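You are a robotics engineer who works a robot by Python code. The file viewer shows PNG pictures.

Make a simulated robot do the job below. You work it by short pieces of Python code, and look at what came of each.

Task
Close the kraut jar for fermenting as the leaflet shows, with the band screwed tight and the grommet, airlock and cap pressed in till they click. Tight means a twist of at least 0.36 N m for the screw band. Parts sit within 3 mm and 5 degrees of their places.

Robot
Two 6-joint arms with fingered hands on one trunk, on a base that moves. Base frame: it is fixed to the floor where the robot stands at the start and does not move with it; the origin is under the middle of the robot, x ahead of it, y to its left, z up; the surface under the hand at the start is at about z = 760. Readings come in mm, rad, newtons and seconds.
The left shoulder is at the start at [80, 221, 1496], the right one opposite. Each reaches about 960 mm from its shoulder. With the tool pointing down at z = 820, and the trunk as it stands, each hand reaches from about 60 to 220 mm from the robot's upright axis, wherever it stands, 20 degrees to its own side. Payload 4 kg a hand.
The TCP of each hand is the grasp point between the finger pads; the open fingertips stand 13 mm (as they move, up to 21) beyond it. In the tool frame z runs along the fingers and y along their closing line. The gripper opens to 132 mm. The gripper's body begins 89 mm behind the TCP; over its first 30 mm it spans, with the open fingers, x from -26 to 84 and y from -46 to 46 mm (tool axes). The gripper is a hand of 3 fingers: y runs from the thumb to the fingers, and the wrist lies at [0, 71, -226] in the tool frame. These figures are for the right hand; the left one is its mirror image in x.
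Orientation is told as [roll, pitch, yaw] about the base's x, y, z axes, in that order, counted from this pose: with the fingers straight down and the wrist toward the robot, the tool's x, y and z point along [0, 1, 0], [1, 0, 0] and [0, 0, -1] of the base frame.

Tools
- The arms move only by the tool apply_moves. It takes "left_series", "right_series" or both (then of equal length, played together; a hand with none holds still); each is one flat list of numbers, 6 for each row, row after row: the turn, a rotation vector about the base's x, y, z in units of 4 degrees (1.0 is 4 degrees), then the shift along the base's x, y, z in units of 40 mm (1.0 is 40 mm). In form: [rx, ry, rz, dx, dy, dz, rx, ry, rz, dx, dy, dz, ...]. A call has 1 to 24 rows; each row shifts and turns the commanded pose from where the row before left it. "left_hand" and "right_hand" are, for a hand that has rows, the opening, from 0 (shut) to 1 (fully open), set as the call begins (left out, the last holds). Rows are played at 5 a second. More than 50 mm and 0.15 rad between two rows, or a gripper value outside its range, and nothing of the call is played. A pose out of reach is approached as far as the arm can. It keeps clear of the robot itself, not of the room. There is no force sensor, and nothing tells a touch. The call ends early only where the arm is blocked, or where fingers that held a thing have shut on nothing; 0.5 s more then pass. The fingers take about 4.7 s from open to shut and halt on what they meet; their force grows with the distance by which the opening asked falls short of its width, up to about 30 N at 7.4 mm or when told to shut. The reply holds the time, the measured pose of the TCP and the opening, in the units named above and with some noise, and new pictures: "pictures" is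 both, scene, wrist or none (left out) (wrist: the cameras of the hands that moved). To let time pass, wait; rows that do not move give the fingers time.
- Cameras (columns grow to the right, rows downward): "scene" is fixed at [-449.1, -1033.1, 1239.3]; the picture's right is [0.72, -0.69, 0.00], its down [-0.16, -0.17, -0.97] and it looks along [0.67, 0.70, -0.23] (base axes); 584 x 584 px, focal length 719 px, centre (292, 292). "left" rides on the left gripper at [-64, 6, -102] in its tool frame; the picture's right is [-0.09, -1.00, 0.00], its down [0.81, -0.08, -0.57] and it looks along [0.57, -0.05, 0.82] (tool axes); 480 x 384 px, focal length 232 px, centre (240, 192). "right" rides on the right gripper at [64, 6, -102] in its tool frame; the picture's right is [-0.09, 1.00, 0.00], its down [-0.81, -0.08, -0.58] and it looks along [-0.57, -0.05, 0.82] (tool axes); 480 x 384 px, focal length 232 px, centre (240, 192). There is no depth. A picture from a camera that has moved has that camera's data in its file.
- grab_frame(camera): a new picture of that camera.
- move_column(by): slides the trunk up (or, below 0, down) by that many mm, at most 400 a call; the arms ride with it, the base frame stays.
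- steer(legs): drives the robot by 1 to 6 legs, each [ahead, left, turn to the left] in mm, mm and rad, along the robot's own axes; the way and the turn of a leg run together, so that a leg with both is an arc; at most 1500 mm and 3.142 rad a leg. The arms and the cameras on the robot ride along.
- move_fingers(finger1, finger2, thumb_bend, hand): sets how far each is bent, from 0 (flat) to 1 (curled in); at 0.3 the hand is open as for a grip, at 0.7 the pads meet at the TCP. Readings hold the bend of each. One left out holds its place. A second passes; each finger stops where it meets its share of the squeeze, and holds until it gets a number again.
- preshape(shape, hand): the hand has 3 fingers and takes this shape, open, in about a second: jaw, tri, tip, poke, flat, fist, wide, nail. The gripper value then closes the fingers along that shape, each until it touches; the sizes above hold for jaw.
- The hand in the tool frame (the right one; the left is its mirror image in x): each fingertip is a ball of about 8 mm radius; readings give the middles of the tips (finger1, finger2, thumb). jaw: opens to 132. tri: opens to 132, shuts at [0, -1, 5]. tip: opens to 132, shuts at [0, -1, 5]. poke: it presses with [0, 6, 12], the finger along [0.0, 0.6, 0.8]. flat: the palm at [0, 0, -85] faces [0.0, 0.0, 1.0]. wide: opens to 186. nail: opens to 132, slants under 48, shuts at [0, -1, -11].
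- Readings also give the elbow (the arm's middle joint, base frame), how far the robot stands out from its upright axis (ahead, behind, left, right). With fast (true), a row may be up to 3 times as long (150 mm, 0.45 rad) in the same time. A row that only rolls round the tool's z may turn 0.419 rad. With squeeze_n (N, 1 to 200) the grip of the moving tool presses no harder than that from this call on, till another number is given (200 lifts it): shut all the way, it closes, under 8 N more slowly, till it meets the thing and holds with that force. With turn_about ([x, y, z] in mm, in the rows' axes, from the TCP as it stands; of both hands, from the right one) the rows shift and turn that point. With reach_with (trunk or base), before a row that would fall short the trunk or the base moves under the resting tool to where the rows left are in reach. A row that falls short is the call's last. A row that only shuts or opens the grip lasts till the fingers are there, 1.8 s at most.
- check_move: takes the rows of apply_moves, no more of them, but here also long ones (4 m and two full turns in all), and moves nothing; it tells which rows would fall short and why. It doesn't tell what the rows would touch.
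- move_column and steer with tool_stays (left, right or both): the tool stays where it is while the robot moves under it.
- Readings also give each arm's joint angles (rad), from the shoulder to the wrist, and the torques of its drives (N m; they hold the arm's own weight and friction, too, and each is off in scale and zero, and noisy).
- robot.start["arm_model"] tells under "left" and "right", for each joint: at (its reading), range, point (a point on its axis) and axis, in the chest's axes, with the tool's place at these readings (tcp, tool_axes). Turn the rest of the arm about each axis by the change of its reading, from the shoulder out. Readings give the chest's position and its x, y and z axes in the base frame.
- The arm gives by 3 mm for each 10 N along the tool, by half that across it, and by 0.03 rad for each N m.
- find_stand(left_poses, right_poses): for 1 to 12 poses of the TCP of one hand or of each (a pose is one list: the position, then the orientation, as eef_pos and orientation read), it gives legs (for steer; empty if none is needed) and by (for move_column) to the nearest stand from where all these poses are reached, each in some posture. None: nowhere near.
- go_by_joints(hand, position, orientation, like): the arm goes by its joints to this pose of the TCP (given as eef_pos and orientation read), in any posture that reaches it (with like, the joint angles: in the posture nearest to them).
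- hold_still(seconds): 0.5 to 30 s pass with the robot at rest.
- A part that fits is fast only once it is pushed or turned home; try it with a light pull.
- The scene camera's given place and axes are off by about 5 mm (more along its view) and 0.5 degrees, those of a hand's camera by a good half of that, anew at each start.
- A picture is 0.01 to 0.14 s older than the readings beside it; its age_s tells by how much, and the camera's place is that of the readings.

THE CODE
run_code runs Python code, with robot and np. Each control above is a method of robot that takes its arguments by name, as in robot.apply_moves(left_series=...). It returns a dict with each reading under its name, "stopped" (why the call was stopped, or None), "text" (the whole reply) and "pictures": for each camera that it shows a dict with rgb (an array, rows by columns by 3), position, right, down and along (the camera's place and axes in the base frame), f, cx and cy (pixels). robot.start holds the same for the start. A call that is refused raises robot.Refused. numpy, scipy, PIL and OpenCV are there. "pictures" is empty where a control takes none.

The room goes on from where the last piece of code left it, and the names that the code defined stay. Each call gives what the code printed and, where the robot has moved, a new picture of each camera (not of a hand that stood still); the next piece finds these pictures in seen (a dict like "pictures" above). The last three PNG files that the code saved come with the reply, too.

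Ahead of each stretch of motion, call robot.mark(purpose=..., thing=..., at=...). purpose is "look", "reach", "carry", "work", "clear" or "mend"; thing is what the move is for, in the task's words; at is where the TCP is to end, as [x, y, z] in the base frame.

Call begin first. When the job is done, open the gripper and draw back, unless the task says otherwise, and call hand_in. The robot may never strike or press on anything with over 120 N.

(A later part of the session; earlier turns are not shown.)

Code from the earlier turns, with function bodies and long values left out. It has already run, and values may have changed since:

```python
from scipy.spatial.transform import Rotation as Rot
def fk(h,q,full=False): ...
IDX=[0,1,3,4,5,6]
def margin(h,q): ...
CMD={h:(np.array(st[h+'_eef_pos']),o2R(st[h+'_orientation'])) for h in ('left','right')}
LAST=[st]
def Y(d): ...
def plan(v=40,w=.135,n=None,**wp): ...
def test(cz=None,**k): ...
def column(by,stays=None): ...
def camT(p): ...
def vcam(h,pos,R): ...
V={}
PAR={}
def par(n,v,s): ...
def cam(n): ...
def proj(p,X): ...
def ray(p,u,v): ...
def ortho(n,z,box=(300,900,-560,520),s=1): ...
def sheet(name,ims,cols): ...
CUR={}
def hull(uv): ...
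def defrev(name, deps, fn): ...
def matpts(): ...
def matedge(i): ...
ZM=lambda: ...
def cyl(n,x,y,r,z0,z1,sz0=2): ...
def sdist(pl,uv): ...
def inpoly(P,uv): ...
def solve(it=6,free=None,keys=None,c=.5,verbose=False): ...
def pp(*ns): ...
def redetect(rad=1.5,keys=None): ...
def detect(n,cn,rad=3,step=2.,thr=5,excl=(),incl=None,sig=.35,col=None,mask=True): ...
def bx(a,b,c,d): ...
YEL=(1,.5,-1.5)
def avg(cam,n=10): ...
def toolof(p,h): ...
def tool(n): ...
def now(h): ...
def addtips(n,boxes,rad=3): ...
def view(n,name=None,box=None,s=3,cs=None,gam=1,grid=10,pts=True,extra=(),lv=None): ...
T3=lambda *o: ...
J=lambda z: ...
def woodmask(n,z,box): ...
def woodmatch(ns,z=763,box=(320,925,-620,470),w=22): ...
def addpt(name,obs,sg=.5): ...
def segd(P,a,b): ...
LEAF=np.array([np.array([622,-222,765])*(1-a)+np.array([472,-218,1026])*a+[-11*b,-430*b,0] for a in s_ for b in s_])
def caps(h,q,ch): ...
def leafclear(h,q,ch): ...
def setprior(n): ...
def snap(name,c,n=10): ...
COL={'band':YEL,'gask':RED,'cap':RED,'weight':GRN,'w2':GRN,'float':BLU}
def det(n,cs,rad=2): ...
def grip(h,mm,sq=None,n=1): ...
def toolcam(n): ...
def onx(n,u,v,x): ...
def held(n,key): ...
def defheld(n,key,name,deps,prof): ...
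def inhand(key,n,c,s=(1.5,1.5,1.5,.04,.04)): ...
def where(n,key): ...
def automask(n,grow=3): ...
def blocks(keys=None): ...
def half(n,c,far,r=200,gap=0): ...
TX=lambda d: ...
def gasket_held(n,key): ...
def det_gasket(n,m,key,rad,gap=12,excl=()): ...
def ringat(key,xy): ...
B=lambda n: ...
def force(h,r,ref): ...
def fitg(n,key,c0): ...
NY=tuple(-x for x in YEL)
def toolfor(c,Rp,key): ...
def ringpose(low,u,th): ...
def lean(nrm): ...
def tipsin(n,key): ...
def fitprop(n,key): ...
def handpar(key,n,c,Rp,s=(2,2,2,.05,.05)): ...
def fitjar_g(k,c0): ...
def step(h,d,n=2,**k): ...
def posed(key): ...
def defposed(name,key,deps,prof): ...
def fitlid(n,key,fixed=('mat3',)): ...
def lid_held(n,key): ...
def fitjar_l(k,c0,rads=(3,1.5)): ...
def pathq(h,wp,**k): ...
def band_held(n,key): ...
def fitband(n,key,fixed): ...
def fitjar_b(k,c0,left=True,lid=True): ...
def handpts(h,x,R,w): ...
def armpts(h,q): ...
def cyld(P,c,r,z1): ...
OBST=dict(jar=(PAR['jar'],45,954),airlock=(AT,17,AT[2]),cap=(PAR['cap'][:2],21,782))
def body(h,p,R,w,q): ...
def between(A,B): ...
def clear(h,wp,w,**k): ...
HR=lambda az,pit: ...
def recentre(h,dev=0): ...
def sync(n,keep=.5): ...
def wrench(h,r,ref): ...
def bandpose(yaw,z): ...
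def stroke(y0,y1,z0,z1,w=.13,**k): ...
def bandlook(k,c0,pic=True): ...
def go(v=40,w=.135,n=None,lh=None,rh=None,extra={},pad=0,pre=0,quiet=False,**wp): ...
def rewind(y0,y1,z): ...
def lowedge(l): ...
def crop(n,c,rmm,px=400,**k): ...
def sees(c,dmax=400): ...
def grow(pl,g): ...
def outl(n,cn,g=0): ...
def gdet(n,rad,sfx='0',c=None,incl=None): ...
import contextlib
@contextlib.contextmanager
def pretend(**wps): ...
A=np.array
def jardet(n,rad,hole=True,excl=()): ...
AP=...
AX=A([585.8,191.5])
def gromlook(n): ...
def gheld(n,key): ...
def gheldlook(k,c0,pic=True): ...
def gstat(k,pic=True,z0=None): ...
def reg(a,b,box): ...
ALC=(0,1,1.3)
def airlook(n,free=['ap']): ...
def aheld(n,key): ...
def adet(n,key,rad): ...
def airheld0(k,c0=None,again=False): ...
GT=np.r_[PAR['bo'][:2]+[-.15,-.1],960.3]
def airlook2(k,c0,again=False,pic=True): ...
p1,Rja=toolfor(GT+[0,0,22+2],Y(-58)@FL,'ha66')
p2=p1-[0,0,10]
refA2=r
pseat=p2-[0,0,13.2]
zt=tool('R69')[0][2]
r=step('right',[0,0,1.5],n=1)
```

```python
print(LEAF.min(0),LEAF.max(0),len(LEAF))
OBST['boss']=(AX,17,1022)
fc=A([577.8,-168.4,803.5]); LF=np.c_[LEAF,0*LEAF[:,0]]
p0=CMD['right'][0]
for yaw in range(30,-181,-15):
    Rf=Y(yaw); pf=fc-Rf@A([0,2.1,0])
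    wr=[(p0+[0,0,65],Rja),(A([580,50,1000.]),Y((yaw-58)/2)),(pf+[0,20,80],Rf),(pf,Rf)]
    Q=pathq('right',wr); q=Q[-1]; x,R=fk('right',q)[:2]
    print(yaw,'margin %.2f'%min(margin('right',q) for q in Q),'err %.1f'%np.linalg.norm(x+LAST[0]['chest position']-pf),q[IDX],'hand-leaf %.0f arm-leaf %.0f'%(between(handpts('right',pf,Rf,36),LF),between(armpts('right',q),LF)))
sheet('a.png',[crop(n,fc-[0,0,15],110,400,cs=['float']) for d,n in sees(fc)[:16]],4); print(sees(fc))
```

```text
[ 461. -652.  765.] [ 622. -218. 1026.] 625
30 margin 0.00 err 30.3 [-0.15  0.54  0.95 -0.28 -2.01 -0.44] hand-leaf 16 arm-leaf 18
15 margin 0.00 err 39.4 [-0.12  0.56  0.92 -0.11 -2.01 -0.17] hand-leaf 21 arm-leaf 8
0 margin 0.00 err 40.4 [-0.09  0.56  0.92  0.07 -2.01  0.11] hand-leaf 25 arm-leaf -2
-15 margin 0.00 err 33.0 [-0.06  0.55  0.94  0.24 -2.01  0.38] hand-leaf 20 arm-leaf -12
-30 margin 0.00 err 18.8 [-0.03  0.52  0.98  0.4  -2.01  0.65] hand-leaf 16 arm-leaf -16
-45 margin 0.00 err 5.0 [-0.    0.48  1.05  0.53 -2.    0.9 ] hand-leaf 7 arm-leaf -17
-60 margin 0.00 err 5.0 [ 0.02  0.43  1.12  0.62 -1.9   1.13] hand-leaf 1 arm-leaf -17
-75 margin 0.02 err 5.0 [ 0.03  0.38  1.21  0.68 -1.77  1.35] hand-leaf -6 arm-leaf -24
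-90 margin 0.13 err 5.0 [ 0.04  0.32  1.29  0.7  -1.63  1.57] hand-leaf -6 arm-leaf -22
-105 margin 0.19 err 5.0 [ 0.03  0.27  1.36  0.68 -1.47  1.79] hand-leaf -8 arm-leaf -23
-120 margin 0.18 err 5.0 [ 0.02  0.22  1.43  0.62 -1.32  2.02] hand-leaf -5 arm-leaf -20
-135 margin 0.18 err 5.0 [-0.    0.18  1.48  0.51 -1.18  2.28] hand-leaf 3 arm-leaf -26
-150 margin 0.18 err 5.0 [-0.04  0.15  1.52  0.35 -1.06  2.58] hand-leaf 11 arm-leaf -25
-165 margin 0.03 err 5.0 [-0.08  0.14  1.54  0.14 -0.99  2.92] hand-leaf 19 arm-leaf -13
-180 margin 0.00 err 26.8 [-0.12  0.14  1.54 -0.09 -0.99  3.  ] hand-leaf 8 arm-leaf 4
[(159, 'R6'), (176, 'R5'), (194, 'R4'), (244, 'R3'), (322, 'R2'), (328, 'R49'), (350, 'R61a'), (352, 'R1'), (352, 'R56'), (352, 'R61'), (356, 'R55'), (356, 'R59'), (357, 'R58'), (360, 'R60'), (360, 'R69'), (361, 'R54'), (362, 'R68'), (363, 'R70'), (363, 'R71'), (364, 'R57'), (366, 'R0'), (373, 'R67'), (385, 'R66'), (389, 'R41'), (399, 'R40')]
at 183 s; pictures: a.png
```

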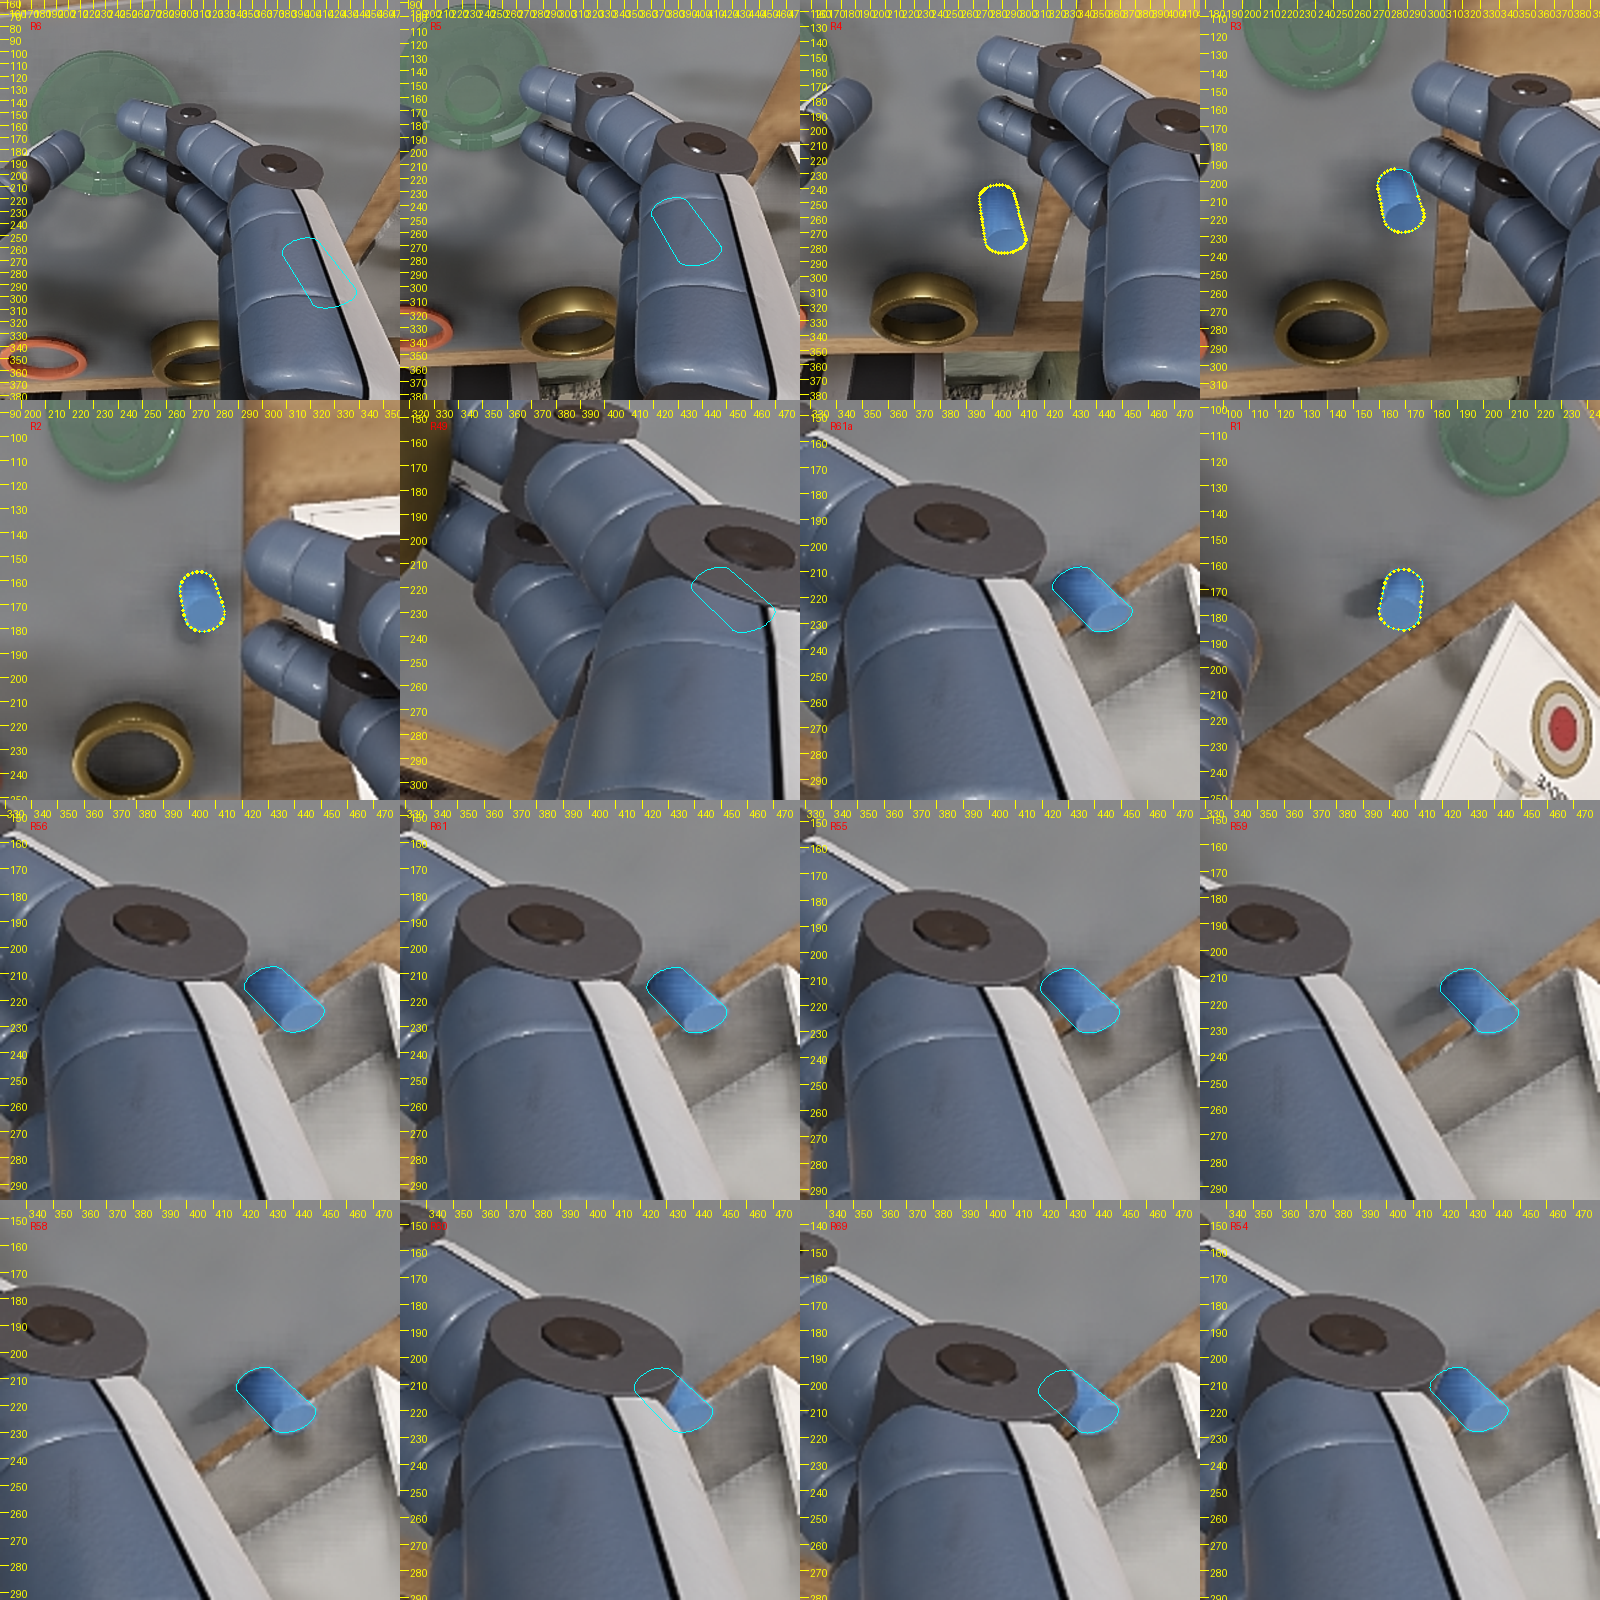

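```python
@contextlib.contextmanager
def raised(dz):
    L0=LAST[0]; C0=dict(CMD); L=dict(L0); L['chest position']=A(L0['chest position'])+[0,0,dz]
    for h in CMD: L[h+'_eef_pos']=A(L0[h+'_eef_pos'])+[0,0,dz]; CMD[h]=(CMD[h][0]+[0,0,dz],CMD[h][1])
    LAST[0]=L
    try: yield
    finally: LAST[0]=L0; CMD.update(C0)
for dz in(60,80,100,120):
  with raised(dz):
    for yaw in(0,15,25,35,45):
        Rf=Y(yaw); pf=fc-Rf@A([0,2.1,0])
        wr=[(A([590,100,1030.]),Y(-60)),(A([590,-20,900.]),Y(-50)),(pf+[0,50,35],Y(yaw-15)),(pf+[0,0,22],Rf),(pf,Rf)]
        Q=pathq('right',wr); q=Q[-1]; x,R=fk('right',q)[:2]
        print(dz,yaw,'margins',' '.join('%.2f'%margin('right',q) for q in Q),'err %.1f'%np.linalg.norm(x+LAST[0]['chest position']-pf),q[IDX],'hand-leaf %.0f arm-leaf %.0f'%(between(handpts('right',pf,Rf,36),LF),between(armpts('right',q),LF)))
```

```text
60 0 margins 0.26 0.20 0.16 0.12 0.11 0.13 0.15 0.12 0.07 0.03 0.01 0.00 0.00 0.00 0.11 err 5.0 [-0.09  0.67  0.53  0.06 -1.9   0.09] hand-leaf 25 arm-leaf 36
60 15 margins 0.26 0.20 0.16 0.12 0.11 0.13 0.15 0.12 0.07 0.03 0.00 0.00 0.00 0.00 0.00 0.01 0.11 err 5.0 [-0.12  0.67  0.54 -0.1  -1.9  -0.14] hand-leaf 21 arm-leaf 41
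60 25 margins 0.26 0.20 0.16 0.12 0.11 0.13 0.15 0.11 0.07 0.03 0.00 0.00 0.00 0.00 0.00 0.00 0.02 0.11 err 5.0 [-0.14  0.65  0.57 -0.2  -1.89 -0.29] hand-leaf 18 arm-leaf 44
60 35 margins 0.26 0.21 0.16 0.12 0.11 0.13 0.15 0.13 0.08 0.04 0.01 0.00 0.00 0.00 0.00 0.00 0.00 0.00 0.04 0.13 err 5.0 [-0.16  0.62  0.62 -0.3  -1.88 -0.45] hand-leaf 15 arm-leaf 45
60 45 margins 0.26 0.20 0.16 0.12 0.11 0.13 0.15 0.12 0.07 0.03 0.00 0.00 0.00 0.00 0.00 0.00 0.00 0.00 0.02 0.08 0.15 err 5.0 [-0.18  0.59  0.68 -0.39 -1.85 -0.6 ] hand-leaf 12 arm-leaf 47
80 0 margins 0.26 0.22 0.19 0.17 0.17 0.18 0.20 0.18 0.14 0.11 0.09 0.08 0.07 0.12 0.01 err 9.6 [-0.09  0.88  0.04  0.06 -1.62  0.07] hand-leaf 25 arm-leaf 60
80 15 margins 0.26 0.23 0.20 0.17 0.17 0.18 0.20 0.18 0.14 0.10 0.08 0.06 0.06 0.06 0.06 0.12 0.15 err 13.2 [-0.12  0.66  0.49 -0.09 -1.85 -0.13] hand-leaf 21 arm-leaf 53
80 25 margins 0.26 0.22 0.19 0.17 0.17 0.19 0.20 0.17 0.13 0.10 0.07 0.06 0.05 0.05 0.06 0.07 0.12 0.24 err 5.6 [-0.14  0.77  0.27 -0.19 -1.72 -0.26] hand-leaf 18 arm-leaf 65
80 35 margins 0.27 0.23 0.20 0.17 0.17 0.18 0.20 0.18 0.14 0.11 0.08 0.06 0.05 0.04 0.04 0.05 0.07 0.08 0.14 0.27 err 5.0 [-0.16  0.71  0.38 -0.29 -1.74 -0.4 ] hand-leaf 15 arm-leaf 66
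80 45 margins 0.26 0.23 0.20 0.17 0.17 0.18 0.20 0.18 0.14 0.10 0.08 0.06 0.05 0.04 0.04 0.04 0.05 0.08 0.10 0.16 0.26 err 5.0 [-0.18  0.65  0.5  -0.38 -1.74 -0.56] hand-leaf 12 arm-leaf 62
100 0 margins 0.27 0.25 0.23 0.22 0.22 0.23 0.25 0.24 0.21 0.19 0.19 0.21 0.22 0.11 0.13 err 30.8 [-0.09  0.6   0.58  0.06 -1.88  0.09] hand-leaf 25 arm-leaf 52
100 15 margins 0.27 0.25 0.23 0.22 0.22 0.23 0.25 0.24 0.21 0.19 0.18 0.17 0.19 0.24 0.23 0.09 0.09 err 19.4 [-0.12  0.82  0.13 -0.09 -1.64 -0.11] hand-leaf 21 arm-leaf 59
100 25 margins 0.27 0.25 0.23 0.22 0.22 0.24 0.26 0.24 0.20 0.18 0.17 0.17 0.18 0.21 0.15 0.03 0.24 0.23 err 21.2 [-0.14  0.67  0.43 -0.19 -1.78 -0.27] hand-leaf 18 arm-leaf 60
100 35 margins 0.27 0.25 0.23 0.22 0.22 0.23 0.25 0.25 0.21 0.19 0.17 0.17 0.17 0.19 0.21 0.23 0.24 0.21 0.29 0.31 err 15.5 [-0.16  0.71  0.34 -0.28 -1.7  -0.39] hand-leaf 15 arm-leaf 64
100 45 margins 0.27 0.25 0.23 0.22 0.22 0.23 0.25 0.24 0.21 0.18 0.17 0.17 0.17 0.19 0.21 0.22 0.21 0.21 0.21 0.27 0.00 err 72.0 [-0.18  0.92  0.03 -0.37 -1.43 -0.43] hand-leaf 12 arm-leaf 109
120 0 margins 0.28 0.27 0.27 0.27 0.27 0.29 0.31 0.31 0.30 0.32 0.16 0.23 0.24 0.20 0.22 err 36.3 [-0.09  0.65  0.43  0.06 -1.79  0.08] hand-leaf 25 arm-leaf 51
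120 15 margins 0.28 0.27 0.27 0.27 0.27 0.29 0.31 0.31 0.30 0.30 0.24 0.24 0.22 0.18 0.00 0.00 0.00 err 34.3 [-0.12  0.84  0.03 -0.09 -1.57 -0.11] hand-leaf 21 arm-leaf 54
120 25 margins 0.28 0.27 0.27 0.27 0.27 0.29 0.31 0.31 0.29 0.30 0.17 0.00 0.00 0.00 0.00 0.00 0.00 0.00 err 32.3 [-0.14  0.84  0.03 -0.18 -1.55 -0.23] hand-leaf 18 arm-leaf 56
120 35 margins 0.28 0.27 0.27 0.27 0.27 0.29 0.31 0.32 0.29 0.29 0.29 0.20 0.22 0.03 0.02 0.17 0.19 0.00 0.19 0.21 err 38.1 [-0.16  0.56  0.6  -0.28 -1.8  -0.42] hand-leaf 15 arm-leaf 54
120 45 margins 0.28 0.27 0.27 0.27 0.27 0.29 0.31 0.32 0.29 0.29 0.26 0.25 0.22 0.19 0.10 0.08 0.10 0.17 0.00 0.28 0.33 err 26.3 [-0.18  0.64  0.43 -0.37 -1.67 -0.53] hand-leaf 12 arm-leaf 59
at 183 s; pictures: none, as the robot has not moved
```

```python
FW=lambda yaw,t: Rot.from_rotvec(np.radians(-t)*(Y(yaw)[:,0])).as_matrix()@Y(yaw)   # tool z leans toward tool y
print(FW(0,10)[:,2],FW(0,10)[:,1])
Rf=FW(0,1.5); pf=fc-[0,0,4.5]-Rf@A([0,2.1,4.5])
for dz in(50,58):
  with raised(dz):
    p0=CMD['right'][0]
    wr=[(p0+[0,-12,16],Rja),(A([586,110,1040.]),FW(-48,5)),(A([582,-10,935.]),FW(-22,12)),(pf+[0,75,52],FW(-3,8)),(pf+[0,22,20],FW(0,4)),(pf,Rf)]
    print('dz',dz); test(cz=LAST[0]['chest position'][2],right=wr); clear('right',wr,44)
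    for yaw in(-80,-95,-110,-125):
        wc=[(A([500,230,1000.]),Y(-70)),(A([430,270,860.]),Y(yaw)),(A([444,304,781.5]),Y(yaw))]
        print(' cap yaw',yaw,end=' '); test(cz=LAST[0]['chest position'][2],right=wc)
```

```text
[ 0.17  0.   -0.98] [0.98 0.   0.17]
dz 50
right 12 rows; margins 0.24 0.13 0.01 X X X X X X X X 0.03 end q [-0.09  0.6   0.7   0.06 -1.97  0.09] elbow [ 321.88 -197.13 1163.76]
   jar [87, 85, 80, 80, 92, 110, 106, 116, 143, 178, 207, 220]
   airlock [257, 261, 269, 270, 266, 267, 280, 295, 300, 321, 339, 347]
   cap [285, 293, 307, 312, 311, 315, 329, 342, 349, 371, 390, 398]
   boss [12, 10, 42, 72, 81, 80, 102, 134, 169, 206, 235, 248]
   mat [263, 261, 253, 232, 198, 162, 130, 99, 71, 49, 31, 19]
   other [106, 137, 172, 186, 198, 219, 247, 279, 315, 330, 331, 332]
   leaf [196, 182, 166, 154, 148, 135, 115, 94, 70, 46, 29, 22]
 cap yaw -80 right 10 rows; margins 0.30 0.34 0.42 0.50 0.60 0.73 0.87 0.77 0.34 X end q [-0.88  0.72  0.43  0.7  -0.8   1.89] elbow [ 256.26   -6.33 1195.51]
 cap yaw -95 right 10 rows; margins 0.30 0.34 0.42 0.52 0.66 0.69 0.60 0.66 0.55 X end q [-0.9   0.98  0.03  0.94 -0.41  1.78] elbow [ 286.12   42.57 1275.94]
 cap yaw -110 right 11 rows; margins 0.30 0.34 0.42 0.53 0.65 0.58 0.43 0.27 0.28 0.35 0.33 end q [-0.93  0.74  0.37  0.43 -0.47  2.53] elbow [ 247.17    5.97 1199.95]
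 cap yaw -125 right 13 rows; margins 0.30 0.35 0.42 0.52 0.62 0.58 0.43 0.27 0.09 X X X X end q [-0.96  0.71  0.42 -0.   -0.44  3.  ] elbow [ 235.69    5.26 1192.02]
dz 58
right 12 rows; margins 0.24 0.14 0.03 X X X X X X X 0.02 0.07 end q [-0.09  0.62  0.64  0.06 -1.93  0.09] elbow [ 327.17 -196.66 1176.34]
   jar [95, 90, 79, 77, 91, 109, 106, 116, 143, 178, 207, 220]
   airlock [265, 266, 269, 267, 265, 267, 280, 295, 300, 321, 339, 347]
   cap [292, 298, 306, 309, 310, 314, 329, 342, 349, 371, 390, 398]
   boss [20, 16, 41, 70, 79, 79, 101, 134, 169, 206, 235, 248]
   mat [271, 266, 252, 229, 197, 162, 131, 100, 71, 49, 31, 19]
   other [106, 136, 167, 180, 194, 217, 247, 280, 316, 330, 331, 332]
   leaf [202, 188, 171, 160, 154, 138, 119, 97, 73, 49, 33, 22]
 cap yaw -80 right 10 rows; margins 0.30 0.35 0.43 0.51 0.62 0.74 0.89 0.73 X X end q [-0.88  0.89  0.06  0.86 -0.65  1.68] elbow [ 281.52   24.42 1254.83]
 cap yaw -95 right 10 rows; margins 0.30 0.35 0.43 0.54 0.67 0.70 0.62 0.68 0.47 X end q [-0.9   0.78  0.26  0.69 -0.55  2.07] elbow [ 260.76   10.09 1221.49]
 cap yaw -110 right 11 rows; margins 0.30 0.35 0.43 0.54 0.67 0.60 0.45 0.28 0.29 0.37 X end q [-0.93  0.69  0.45  0.37 -0.49  2.59] elbow [ 239.5    -4.38 1194.25]
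 cap yaw -125 right 13 rows; margins 0.31 0.35 0.43 0.53 0.63 0.60 0.45 0.28 0.10 X X X X end q [-0.96  0.78  0.27 -0.   -0.35  3.  ] elbow [ 245.11   18.95 1218.77]
at 183 s; pictures: none, as the robot has not moved
```

```python
def leafrow(wr,w=44,**k):
    rows,P,R=plan(right=wr,**k)['right']; Q=pathq('right',wr,**k)
    print('   hand-leaf',[int(between(handpts('right',p,r,w),LF)) for p,r in zip(P[1:],R[1:])][-8:],'arm-leaf',[int(between(armpts('right',q),LF)) for q in Q][-8:],'q4',np.round([q[3] for q in Q][-8:],2))
for dz in(60,68):
  with raised(dz):
    for yaw in(0,-10,-20):
        Rf=FW(yaw,1.); pf=fc-[0,0,4.5]-Rf@A([0,2.1,4.5]); p0=CMD['right'][0]; ex=Rf[:,0]
        wr=[(p0+[0,-12,16],Rja),(A([592,110,1030.]),Y(-60)),(A([605,0,915.]),Y(-48)),(pf+80*ex+[8,0,45],Y(yaw-14)),(pf+25*ex+[0,0,16],Y(yaw-1)),(pf,Rf)]
        print('dz',dz,'yaw',yaw,end=' '); test(cz=LAST[0]['chest position'][2],right=wr); leafrow(wr)
```

```text
dz 60 yaw 0 right 14 rows; margins 0.24 0.20 0.17 0.14 0.14 0.15 0.14 0.10 0.06 0.02 0.01 0.01 0.05 0.09 end q [-0.09  0.64  0.6   0.06 -1.92  0.09] elbow [ 332.55 -196.25 1183.19]
   hand-leaf [184, 165, 147, 123, 97, 62, 35, 23] arm-leaf [109, 100, 93, 84, 71, 53, 39, 32] q4 [0.91 0.84 0.79 0.75 0.71 0.68 0.62 0.59]
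dz 60 yaw -10 right 13 rows; margins 0.24 0.20 0.17 0.14 0.14 0.15 0.15 0.11 0.09 0.09 0.06 0.07 0.10 end q [-0.07  0.62  0.62  0.16 -1.91  0.25] elbow [ 329.73 -201.46 1180.27]
   hand-leaf [215, 186, 159, 132, 100, 63, 34, 19] arm-leaf [127, 109, 97, 85, 71, 51, 35, 27] q4 [1.   0.92 0.82 0.72 0.63 0.63 0.63 0.61]
dz 60 yaw -20 right 13 rows; margins 0.24 0.20 0.17 0.15 0.14 0.14 0.15 0.14 0.15 0.17 0.11 0.10 0.11 end q [-0.05  0.6   0.66  0.26 -1.9   0.4 ] elbow [ 324.14 -206.52 1175.12]
   hand-leaf [218, 189, 159, 128, 97, 63, 33, 17] arm-leaf [130, 112, 96, 83, 72, 48, 30, 22] q4 [1.02 0.93 0.83 0.7  0.55 0.61 0.64 0.65]
dz 68 yaw 0 right 14 rows; margins 0.24 0.20 0.19 0.16 0.16 0.17 0.17 0.12 0.08 0.05 0.04 0.05 0.10 0.14 end q [-0.09  0.66  0.52  0.06 -1.87  0.09] elbow [ 340.15 -195.57 1198.37]
   hand-leaf [184, 165, 148, 124, 97, 63, 35, 23] arm-leaf [114, 106, 99, 89, 77, 59, 46, 40] q4 [0.88 0.8  0.75 0.71 0.66 0.62 0.55 0.51]
dz 68 yaw -10 right 13 rows; margins 0.24 0.20 0.19 0.16 0.16 0.17 0.17 0.14 0.12 0.13 0.10 0.12 0.14 end q [-0.07  0.65  0.55  0.16 -1.86  0.24] elbow [ 336.83 -200.97 1194.8 ]
   hand-leaf [216, 187, 160, 132, 100, 63, 34, 19] arm-leaf [132, 115, 102, 91, 78, 58, 42, 35] q4 [0.97 0.89 0.79 0.68 0.57 0.57 0.56 0.54]
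dz 68 yaw -20 right 13 rows; margins 0.24 0.20 0.19 0.17 0.16 0.16 0.17 0.17 0.18 0.22 0.16 0.14 0.15 end q [-0.05  0.63  0.59  0.26 -1.85  0.39] elbow [ 330.47 -206.2  1188.67]
   hand-leaf [220, 190, 160, 129, 98, 64, 33, 17] arm-leaf [135, 117, 102, 89, 81, 57, 38, 29] q4 [0.99 0.91 0.8  0.66 0.48 0.53 0.58 0.58]
at 183 s; pictures: none, as the robot has not moved
```

```python
robot.mark(purpose='clear',thing='airlock',at=(CMD['right'][0]+[0,0,68]).tolist())
r=grip('right',46,20)
r=column(68)
def airstat(k,again=False):
    n,l,s='R'+k,'L'+k,'S'+k
    if not again: snap(n,'right');snap(l,'left');snap(s,'scene'); automask(n,2); automask(l)
par('aq',np.r_[GT,0,0],[1,1,1.5,.02,.02])
for k,f in AP.items(): defposed(k+'1','aq',['al'],f)
airstat('72'); AM=GT+[0,0,30]
sheet('a.png',[crop('R72',AM,55,700,cs=['ab1','ai1','bd','bdi']),crop('L72',AM,70,700,cs=['ab1','ai1','bd','gf60','bob']),crop('S72',AM,70,700,cs=['ab1'])],3)
```

```text
t 184.5 stopped None chest [4.8, 2.2, 1401.1]
  right [584.6, 193.9, 981.3] [  0.63  -1.72 -58.16] err [-0.44  0.72 -0.58] w 46.2 q [-0.59  0.81  0.98  0.68 -1.72  1.73] tau [ 2.17 23.28  6.62  0.72  0.06 -0.11]
  tips [[11.3, 30.4, 5.1], [-12.7, 30.8, 5.4], [0.3, -31.7, 5.0]] [0.56, 0.56, 0.56]
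t 185.8 stopped None chest [4.1, 2.0, 1467.9]
  left [628.9, 331.1, 1043.5] [ 62.11  -0.06 162.89] err [1.41 2.34 0.5 ] w 124.5 q [ 0.54  0.77  0.69  1.2  -1.6   2.68] tau [ 1.23 29.1   5.85  0.91 -0.43  0.32]
  right [586.3, 192.3, 1048.0] [  0.63  -1.72 -58.16] err [ 1.26 -0.88 -1.88] w 46.6 q [-0.59  0.81  0.98  0.68 -1.71  1.73] tau [ 2.34 23.43  6.76  0.71  0.01 -0.1 ]
at 186 s; pictures: scene, right, left
```

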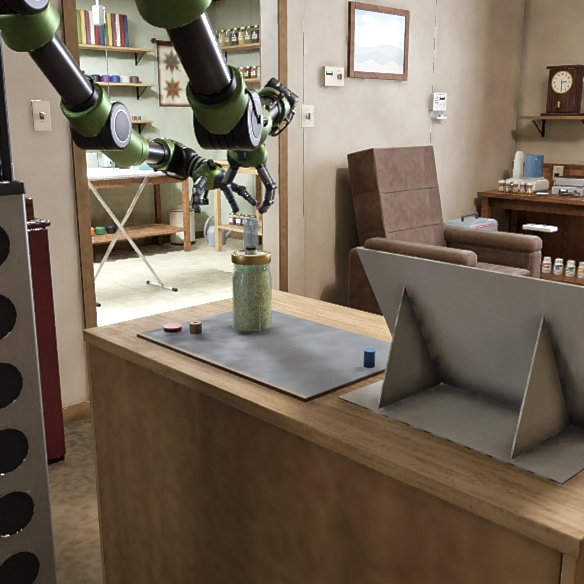

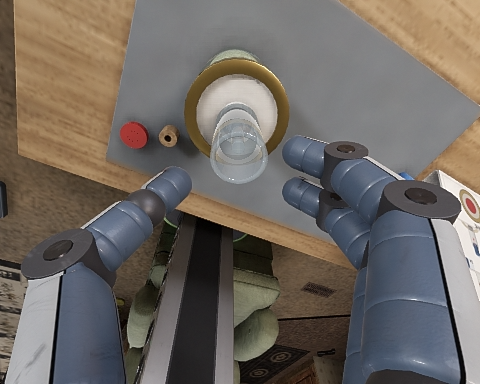

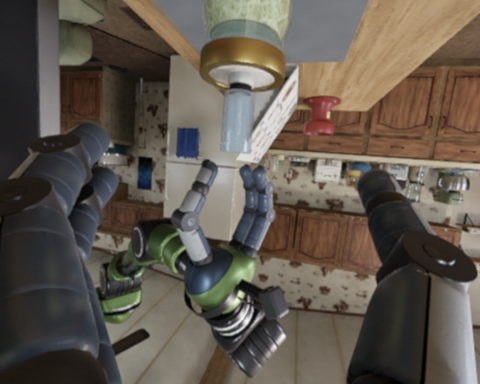

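```python
BL2=(-1,0,1.)
def statdet(n,rad,excl=()):
    ex=[outl(n,'ab1',3)]+list(excl); c=V[n]['cam']
    if c=='right':
        for m in('mat1','mat2','mat3'): detect(n,m,rad,step=5,thr=3,excl=ex+[outl(n,'bd',3)])
        detect(n,'bd',rad,col=YEL,thr=3,excl=ex); detect(n,'bdi',rad,col=NY,thr=3,incl=[half(n,PAR['bd'][:3]+[0,0,19],0,gap=5)],excl=ex)
        detect(n,'ab1',rad,col=ALC,thr=3,excl=[outl(n,'bdi',2)]+list(excl),step=1.5)
    elif c=='left':
        detect(n,'bd',rad,col=YEL,thr=2,excl=ex); detect(n,'ab1',rad,col=BL2,thr=2,excl=[outl(n,'bd',2)]+list(excl),step=1.5)
for rad in(3,2,1.5):
    for n in('R72','L72'): statdet(n,rad)
    solve(3,free=['aq','v_R72','v_L72'])
pp('aq','v_R72','v_L72'); c,Rp=posed('aq'); AT1=c+61.4*Rp[:,2]; print('top',AT1,np.degrees(Rp[:2,2]))
sheet('a.png',[crop('R72',AM,45,650,cs=['ab1','ai1','bd','bdi']),crop('L72',AM,60,650,cs=['ab1','ai1','bd','gf60','bob']),crop('S72',AM,70,650,cs=['ab1'])],3)
sync('R72')
yaw=-10; Rf=FW(yaw,1.); pf=fc-[0,0,4.5]-Rf@A([0,2.1,4.5]); p0=CMD['right'][0]; ex=Rf[:,0]
wr=[(p0+[0,-14,10],Rja),(A([592,110,1030.]),Y(-60)),(A([605,0,915.]),Y(-48)),(pf+80*ex+[8,0,45],Y(yaw-14)),(pf+28*ex+[0,0,17],Y(yaw-1))]
test(right=wr); clear('right',wr,44)
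```

```text
aq [585.76 191.42 960.79  -0.    -0.  ] +- [0.4  0.67 0.29 0.01 0.01]
v_R72 [-0.94 -1.48  1.03  0.61 -1.08  0.3 ] +- [0.17 0.17 0.2  0.63 0.66 0.77]
v_L72 [-0.11  0.97  0.45  0.52  0.42 -0.87] +- [0.31 0.39 0.32 1.01 1.15 1.03]
top [ 585.7   191.61 1022.19] [-0.06  0.18]
  right true [ 584.5   193.1  1048.24] [  0.59  -1.75 -58.12] minus cmd [-0.54 -0.08 -1.64] dev [-0.37 -0.31 -1.47] [ 0.08  0.04 -0.11]
right 12 rows; margins 0.24 0.20 0.19 0.16 0.16 0.17 0.16 0.13 0.12 0.13 0.11 0.10 end q [-0.11  0.67  0.56  0.21 -1.9   0.31] elbow [ 341.43 -189.29 1200.15]
every row is in reach
right fingertips at the last pose, as now bent (base frame): [[613.0, -135.0, 816.0], [608.0, -159.0, 816.0], [549.0, -135.0, 817.0]]
   jar [99, 91, 71, 60, 64, 81, 106, 126, 139, 160, 181, 193]
   airlock [268, 268, 264, 258, 253, 253, 261, 278, 301, 327, 332, 336]
   cap [296, 300, 302, 301, 300, 301, 311, 329, 352, 377, 383, 387]
   boss [23, 15, 28, 49, 72, 101, 129, 145, 164, 187, 209, 221]
   mat [275, 267, 246, 219, 186, 152, 124, 100, 78, 58, 44, 37]
   other [107, 134, 163, 176, 190, 210, 236, 263, 294, 327, 330, 331]
   leaf [207, 188, 171, 163, 148, 128, 112, 100, 88, 75, 60, 49]
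at 186 s; pictures: scene, a.png
```

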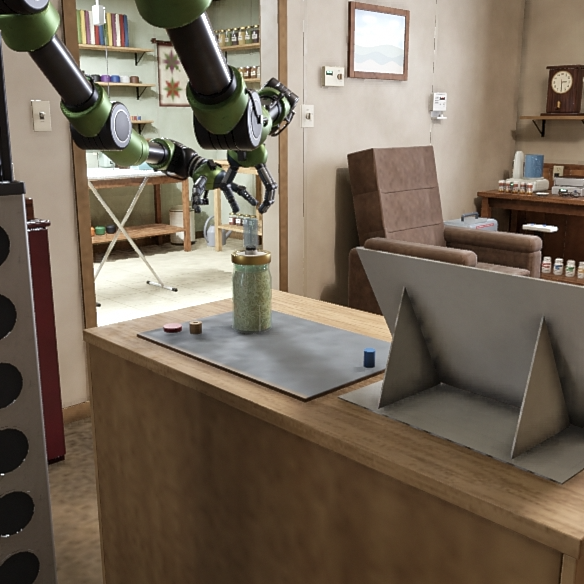

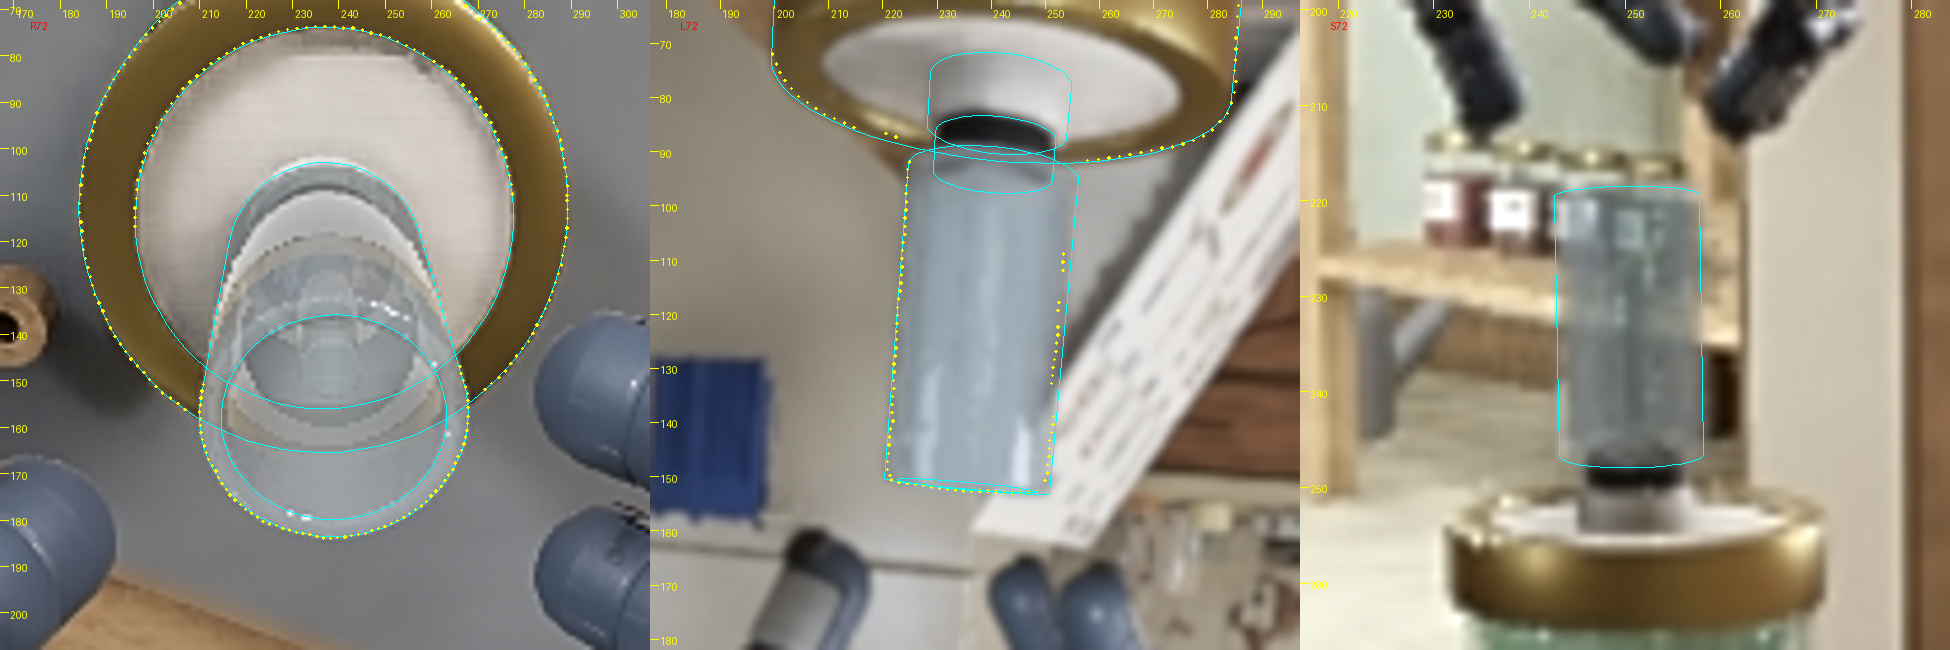

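```python
wr[1]=(A([592,108,1040.]),Y(-60))
robot.mark(purpose='reach',thing='blue float',at=pf.tolist())
r=go(right=wr,rh=42)
def floatlook(k):
    n='R'+k; snap(n,'right'); snap('S'+k,'scene'); snap('L'+k,'left'); automask(n,2)
    for rad in(5,3,1.5):
        for m in('mat0','mat1','mat3'): detect(n,m,rad,step=5,thr=3,excl=[outl(n,'float',3)])
        detect(n,'float',rad,col=COL['float'],step=1.5); solve(3,free=['v_'+n,'float'])
    pp('float','v_'+n); x,R=tool(n); print('float top in tool',R.T@(np.r_[PAR['float'][:2],ZM()+PAR['float'][4]]-x))
    view(n,'a.png',s=3)
floatlook('73'); sync('R73')
```

```text
t 189.5 stopped None chest [6.0, 2.0, 1470.1]
  right [580.1, -140.7, 820.9] [  0.29   0.23 -11.17] err [-0.42 -0.25  0.44] w 40.7 q [-0.11  0.66  0.58  0.21 -1.9   0.3 ] tau [ 2.09 20.26  5.44  0.52 -0.41 -0.04]
float [ 577.85 -168.41   11.45    0.74   33.53] +- [0.04 0.07 0.04 0.07 0.12]
v_R73 [-0.41 -0.89  1.32 -0.7  -2.79 -0.19] +- [0.17 0.2  0.15 1.07 0.55 0.88]
float top in tool [-28.08   2.92  17.86]
  right true [ 580.4  -140.37  821.31] [  0.2    0.11 -11.06] minus cmd [-0.12  0.08  0.85] dev [-0.29 -0.07  0.11] [ 0.22  0.07 -0.06]
at 190 s; pictures: scene, right, a.png
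```

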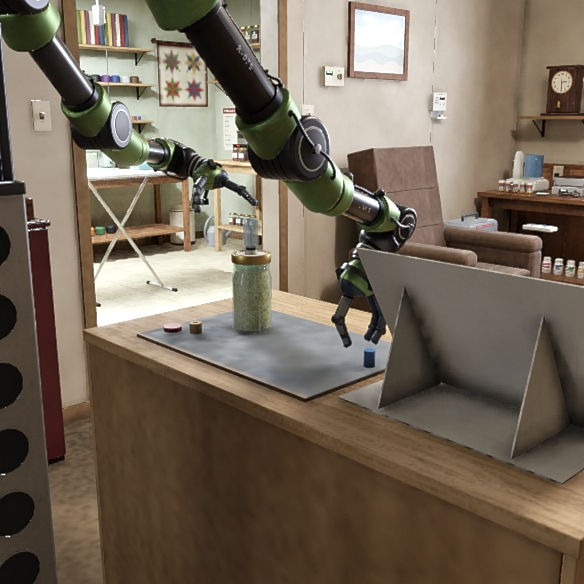

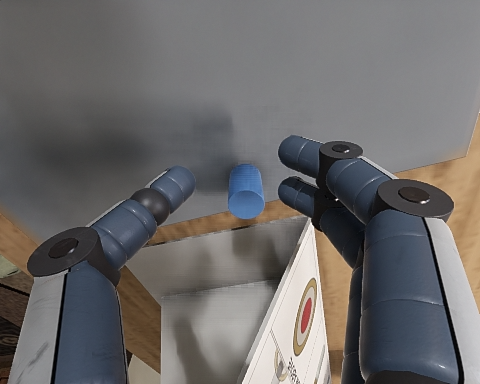

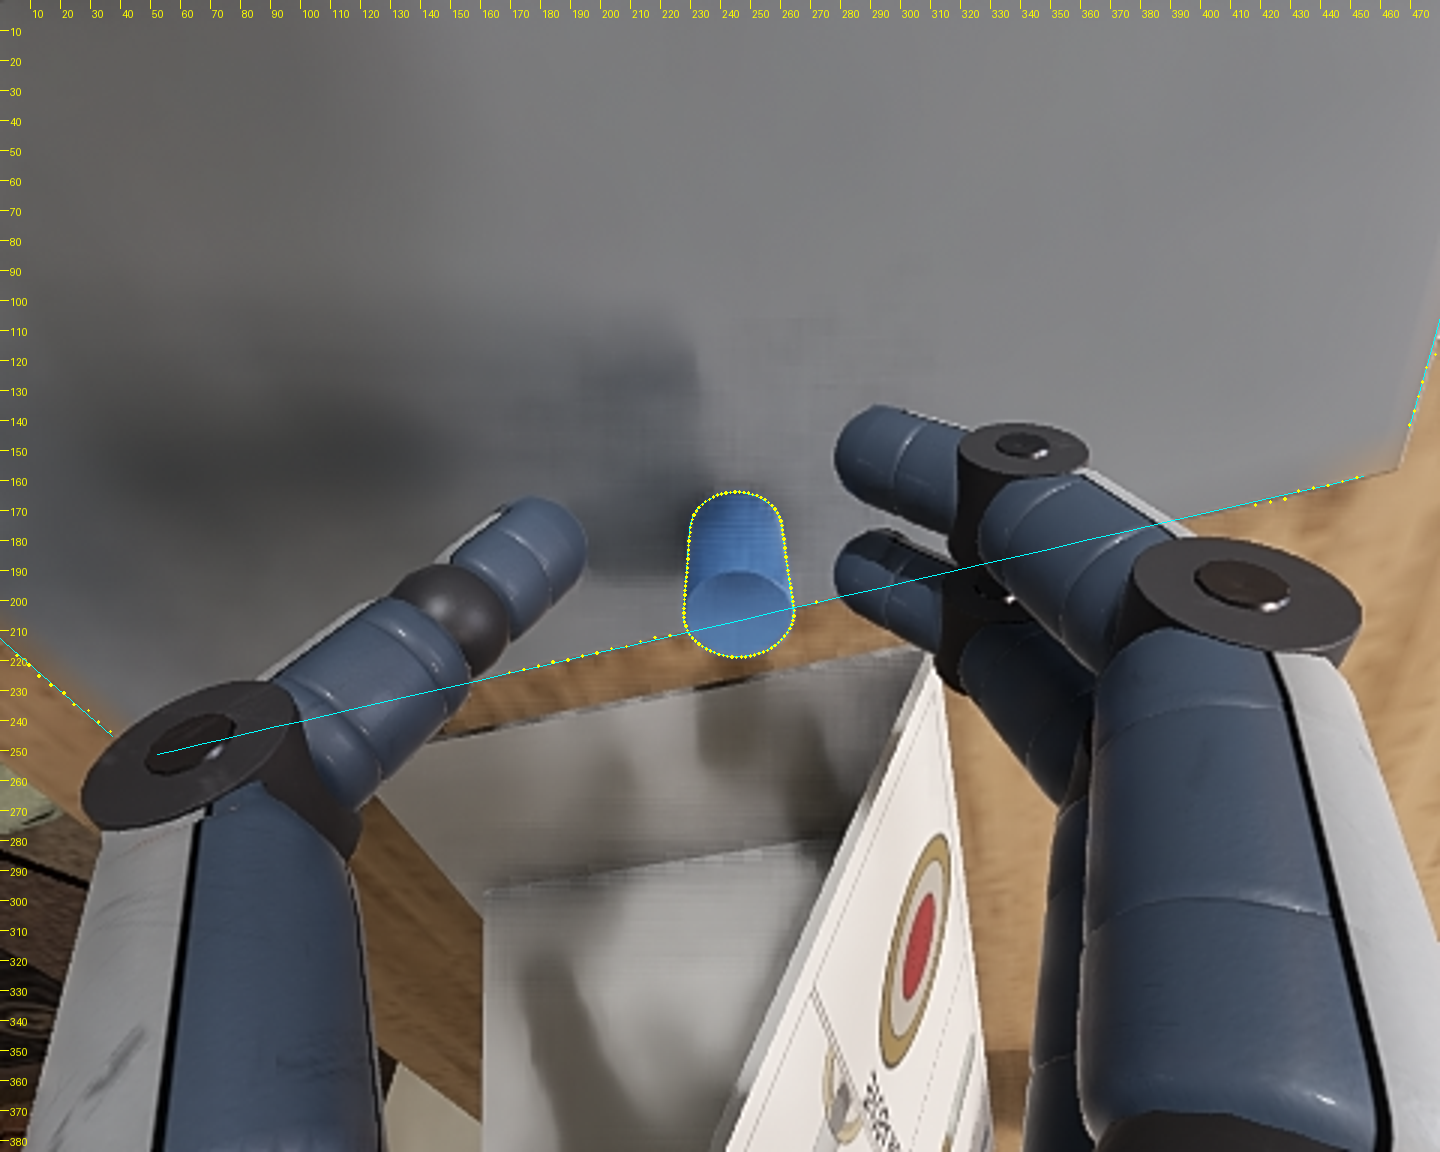

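```python
E=LEAF[LEAF[:,1]>-225]; print(E[0],E[-1],len(E))
CUR['leafe']=([],lambda p: proj(p,E[(E-p['position'])@p['along']>30]))
sheet('a.png',[view('R73',box=(200,180,400,384),s=4,cs=['leafe']),view('S73',box=(320,200,480,400),s=4,cs=['leafe']),view('L73',box=(200,50,330,200),s=5,cs=['leafe'])],3)
wr=[(pf+8*ex+[0,0,8],Rf),(pf,Rf)]; test(right=wr,n=4); leafrow(wr,w=34,n=4)
```

```text
[ 622. -222.  765.] [ 472. -218. 1026.] 25
right 4 rows; margins 0.10 0.10 0.12 0.14 end q [-0.07  0.65  0.55  0.16 -1.86  0.24] elbow [ 337.14 -201.2  1195.35]
every row is in reach
right fingertips at the last pose, as now bent (base frame): [[606.0, -162.0, 798.0], [602.0, -186.0, 798.0], [546.0, -164.0, 799.0]]
   hand-leaf [43, 33, 24, 19] arm-leaf [47, 41, 36, 35] q4 [0.58 0.59 0.57 0.54]
at 190 s; pictures: scene
```

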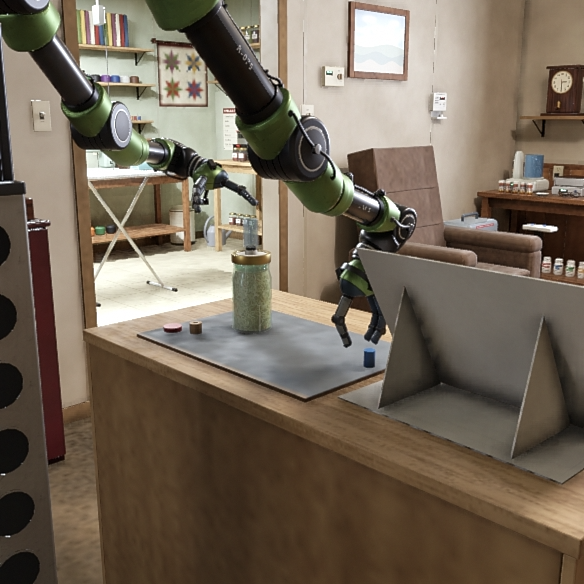

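```python
sheet('b.png',[view('R73',box=(200,180,400,384),s=3.4,cs=['leafe']),view('S73',box=(320,200,480,400),s=3.5,cs=['leafe']),view('L73',box=(190,40,350,200),s=4.3,cs=['leafe'])],2)
```

```text
at 190 s; pictures: b.png
```

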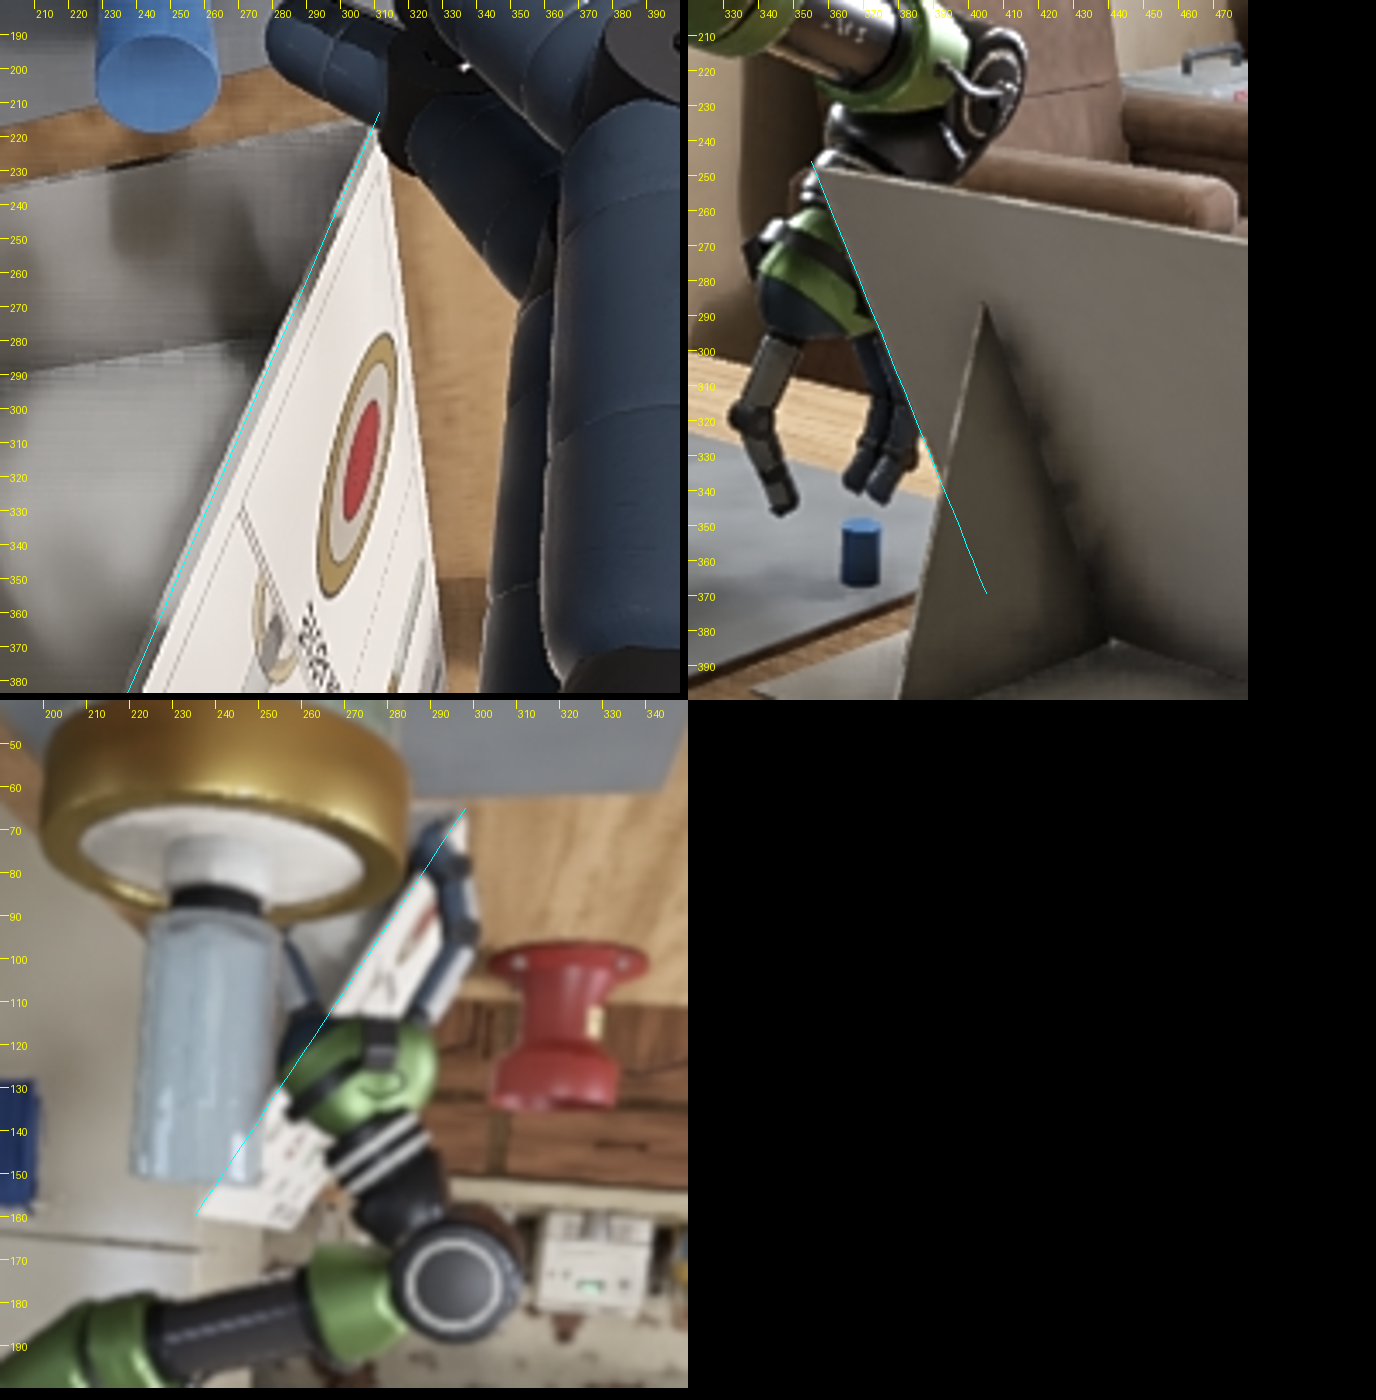

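```python
fc=np.r_[PAR['float'][:2],803.35]; pf=fc-[0,0,5.3]-Rf@A([0,2.1,4.5])
r=go(right=[(pf+8*ex+[0,0,8],Rf),(pf,Rf)],n=4,rh=33)
floatlook('74'); sync('R74'); print(r['right_fingertips'])
sheet('a.png',[view('R74',box=(170,110,310,240),s=6),view('S74',box=(330,290,410,380),s=8,cs=[])],2)
```

```text
t 190.9 stopped None chest [6.0, 1.9, 1470.1]
  right [575.5, -169.7, 802.3] [ 0.   -0.74 -9.74] err [-0.21 -1.66 -0.21] w 32.8 q [-0.07  0.64  0.56  0.16 -1.86  0.24] tau [ 2.51 20.03  5.47  0.43 -0.44 -0.11]
float [ 577.85 -168.42   11.45    0.73   33.54] +- [0.04 0.07 0.04 0.07 0.12]
v_R74 [ 0.57 -1.16 -0.14  1.11 -0.5  -0.59] +- [0.17 0.24 0.32 1.09 0.99 0.79]
float top in tool [ 1.64  2.44 -0.12]
  right true [ 575.17 -169.62  803.2 ] [-0.1  -0.88 -9.91] minus cmd [-0.54 -1.58  0.69] dev [-0.66 -1.55  0.71] [-0.08  0.13  0.09]
[[12.5, 24.0, 4.8], [-11.7, 23.7, 5.0], [-0.3, -25.1, 4.0]]
at 191 s; pictures: scene, right, a.png
```

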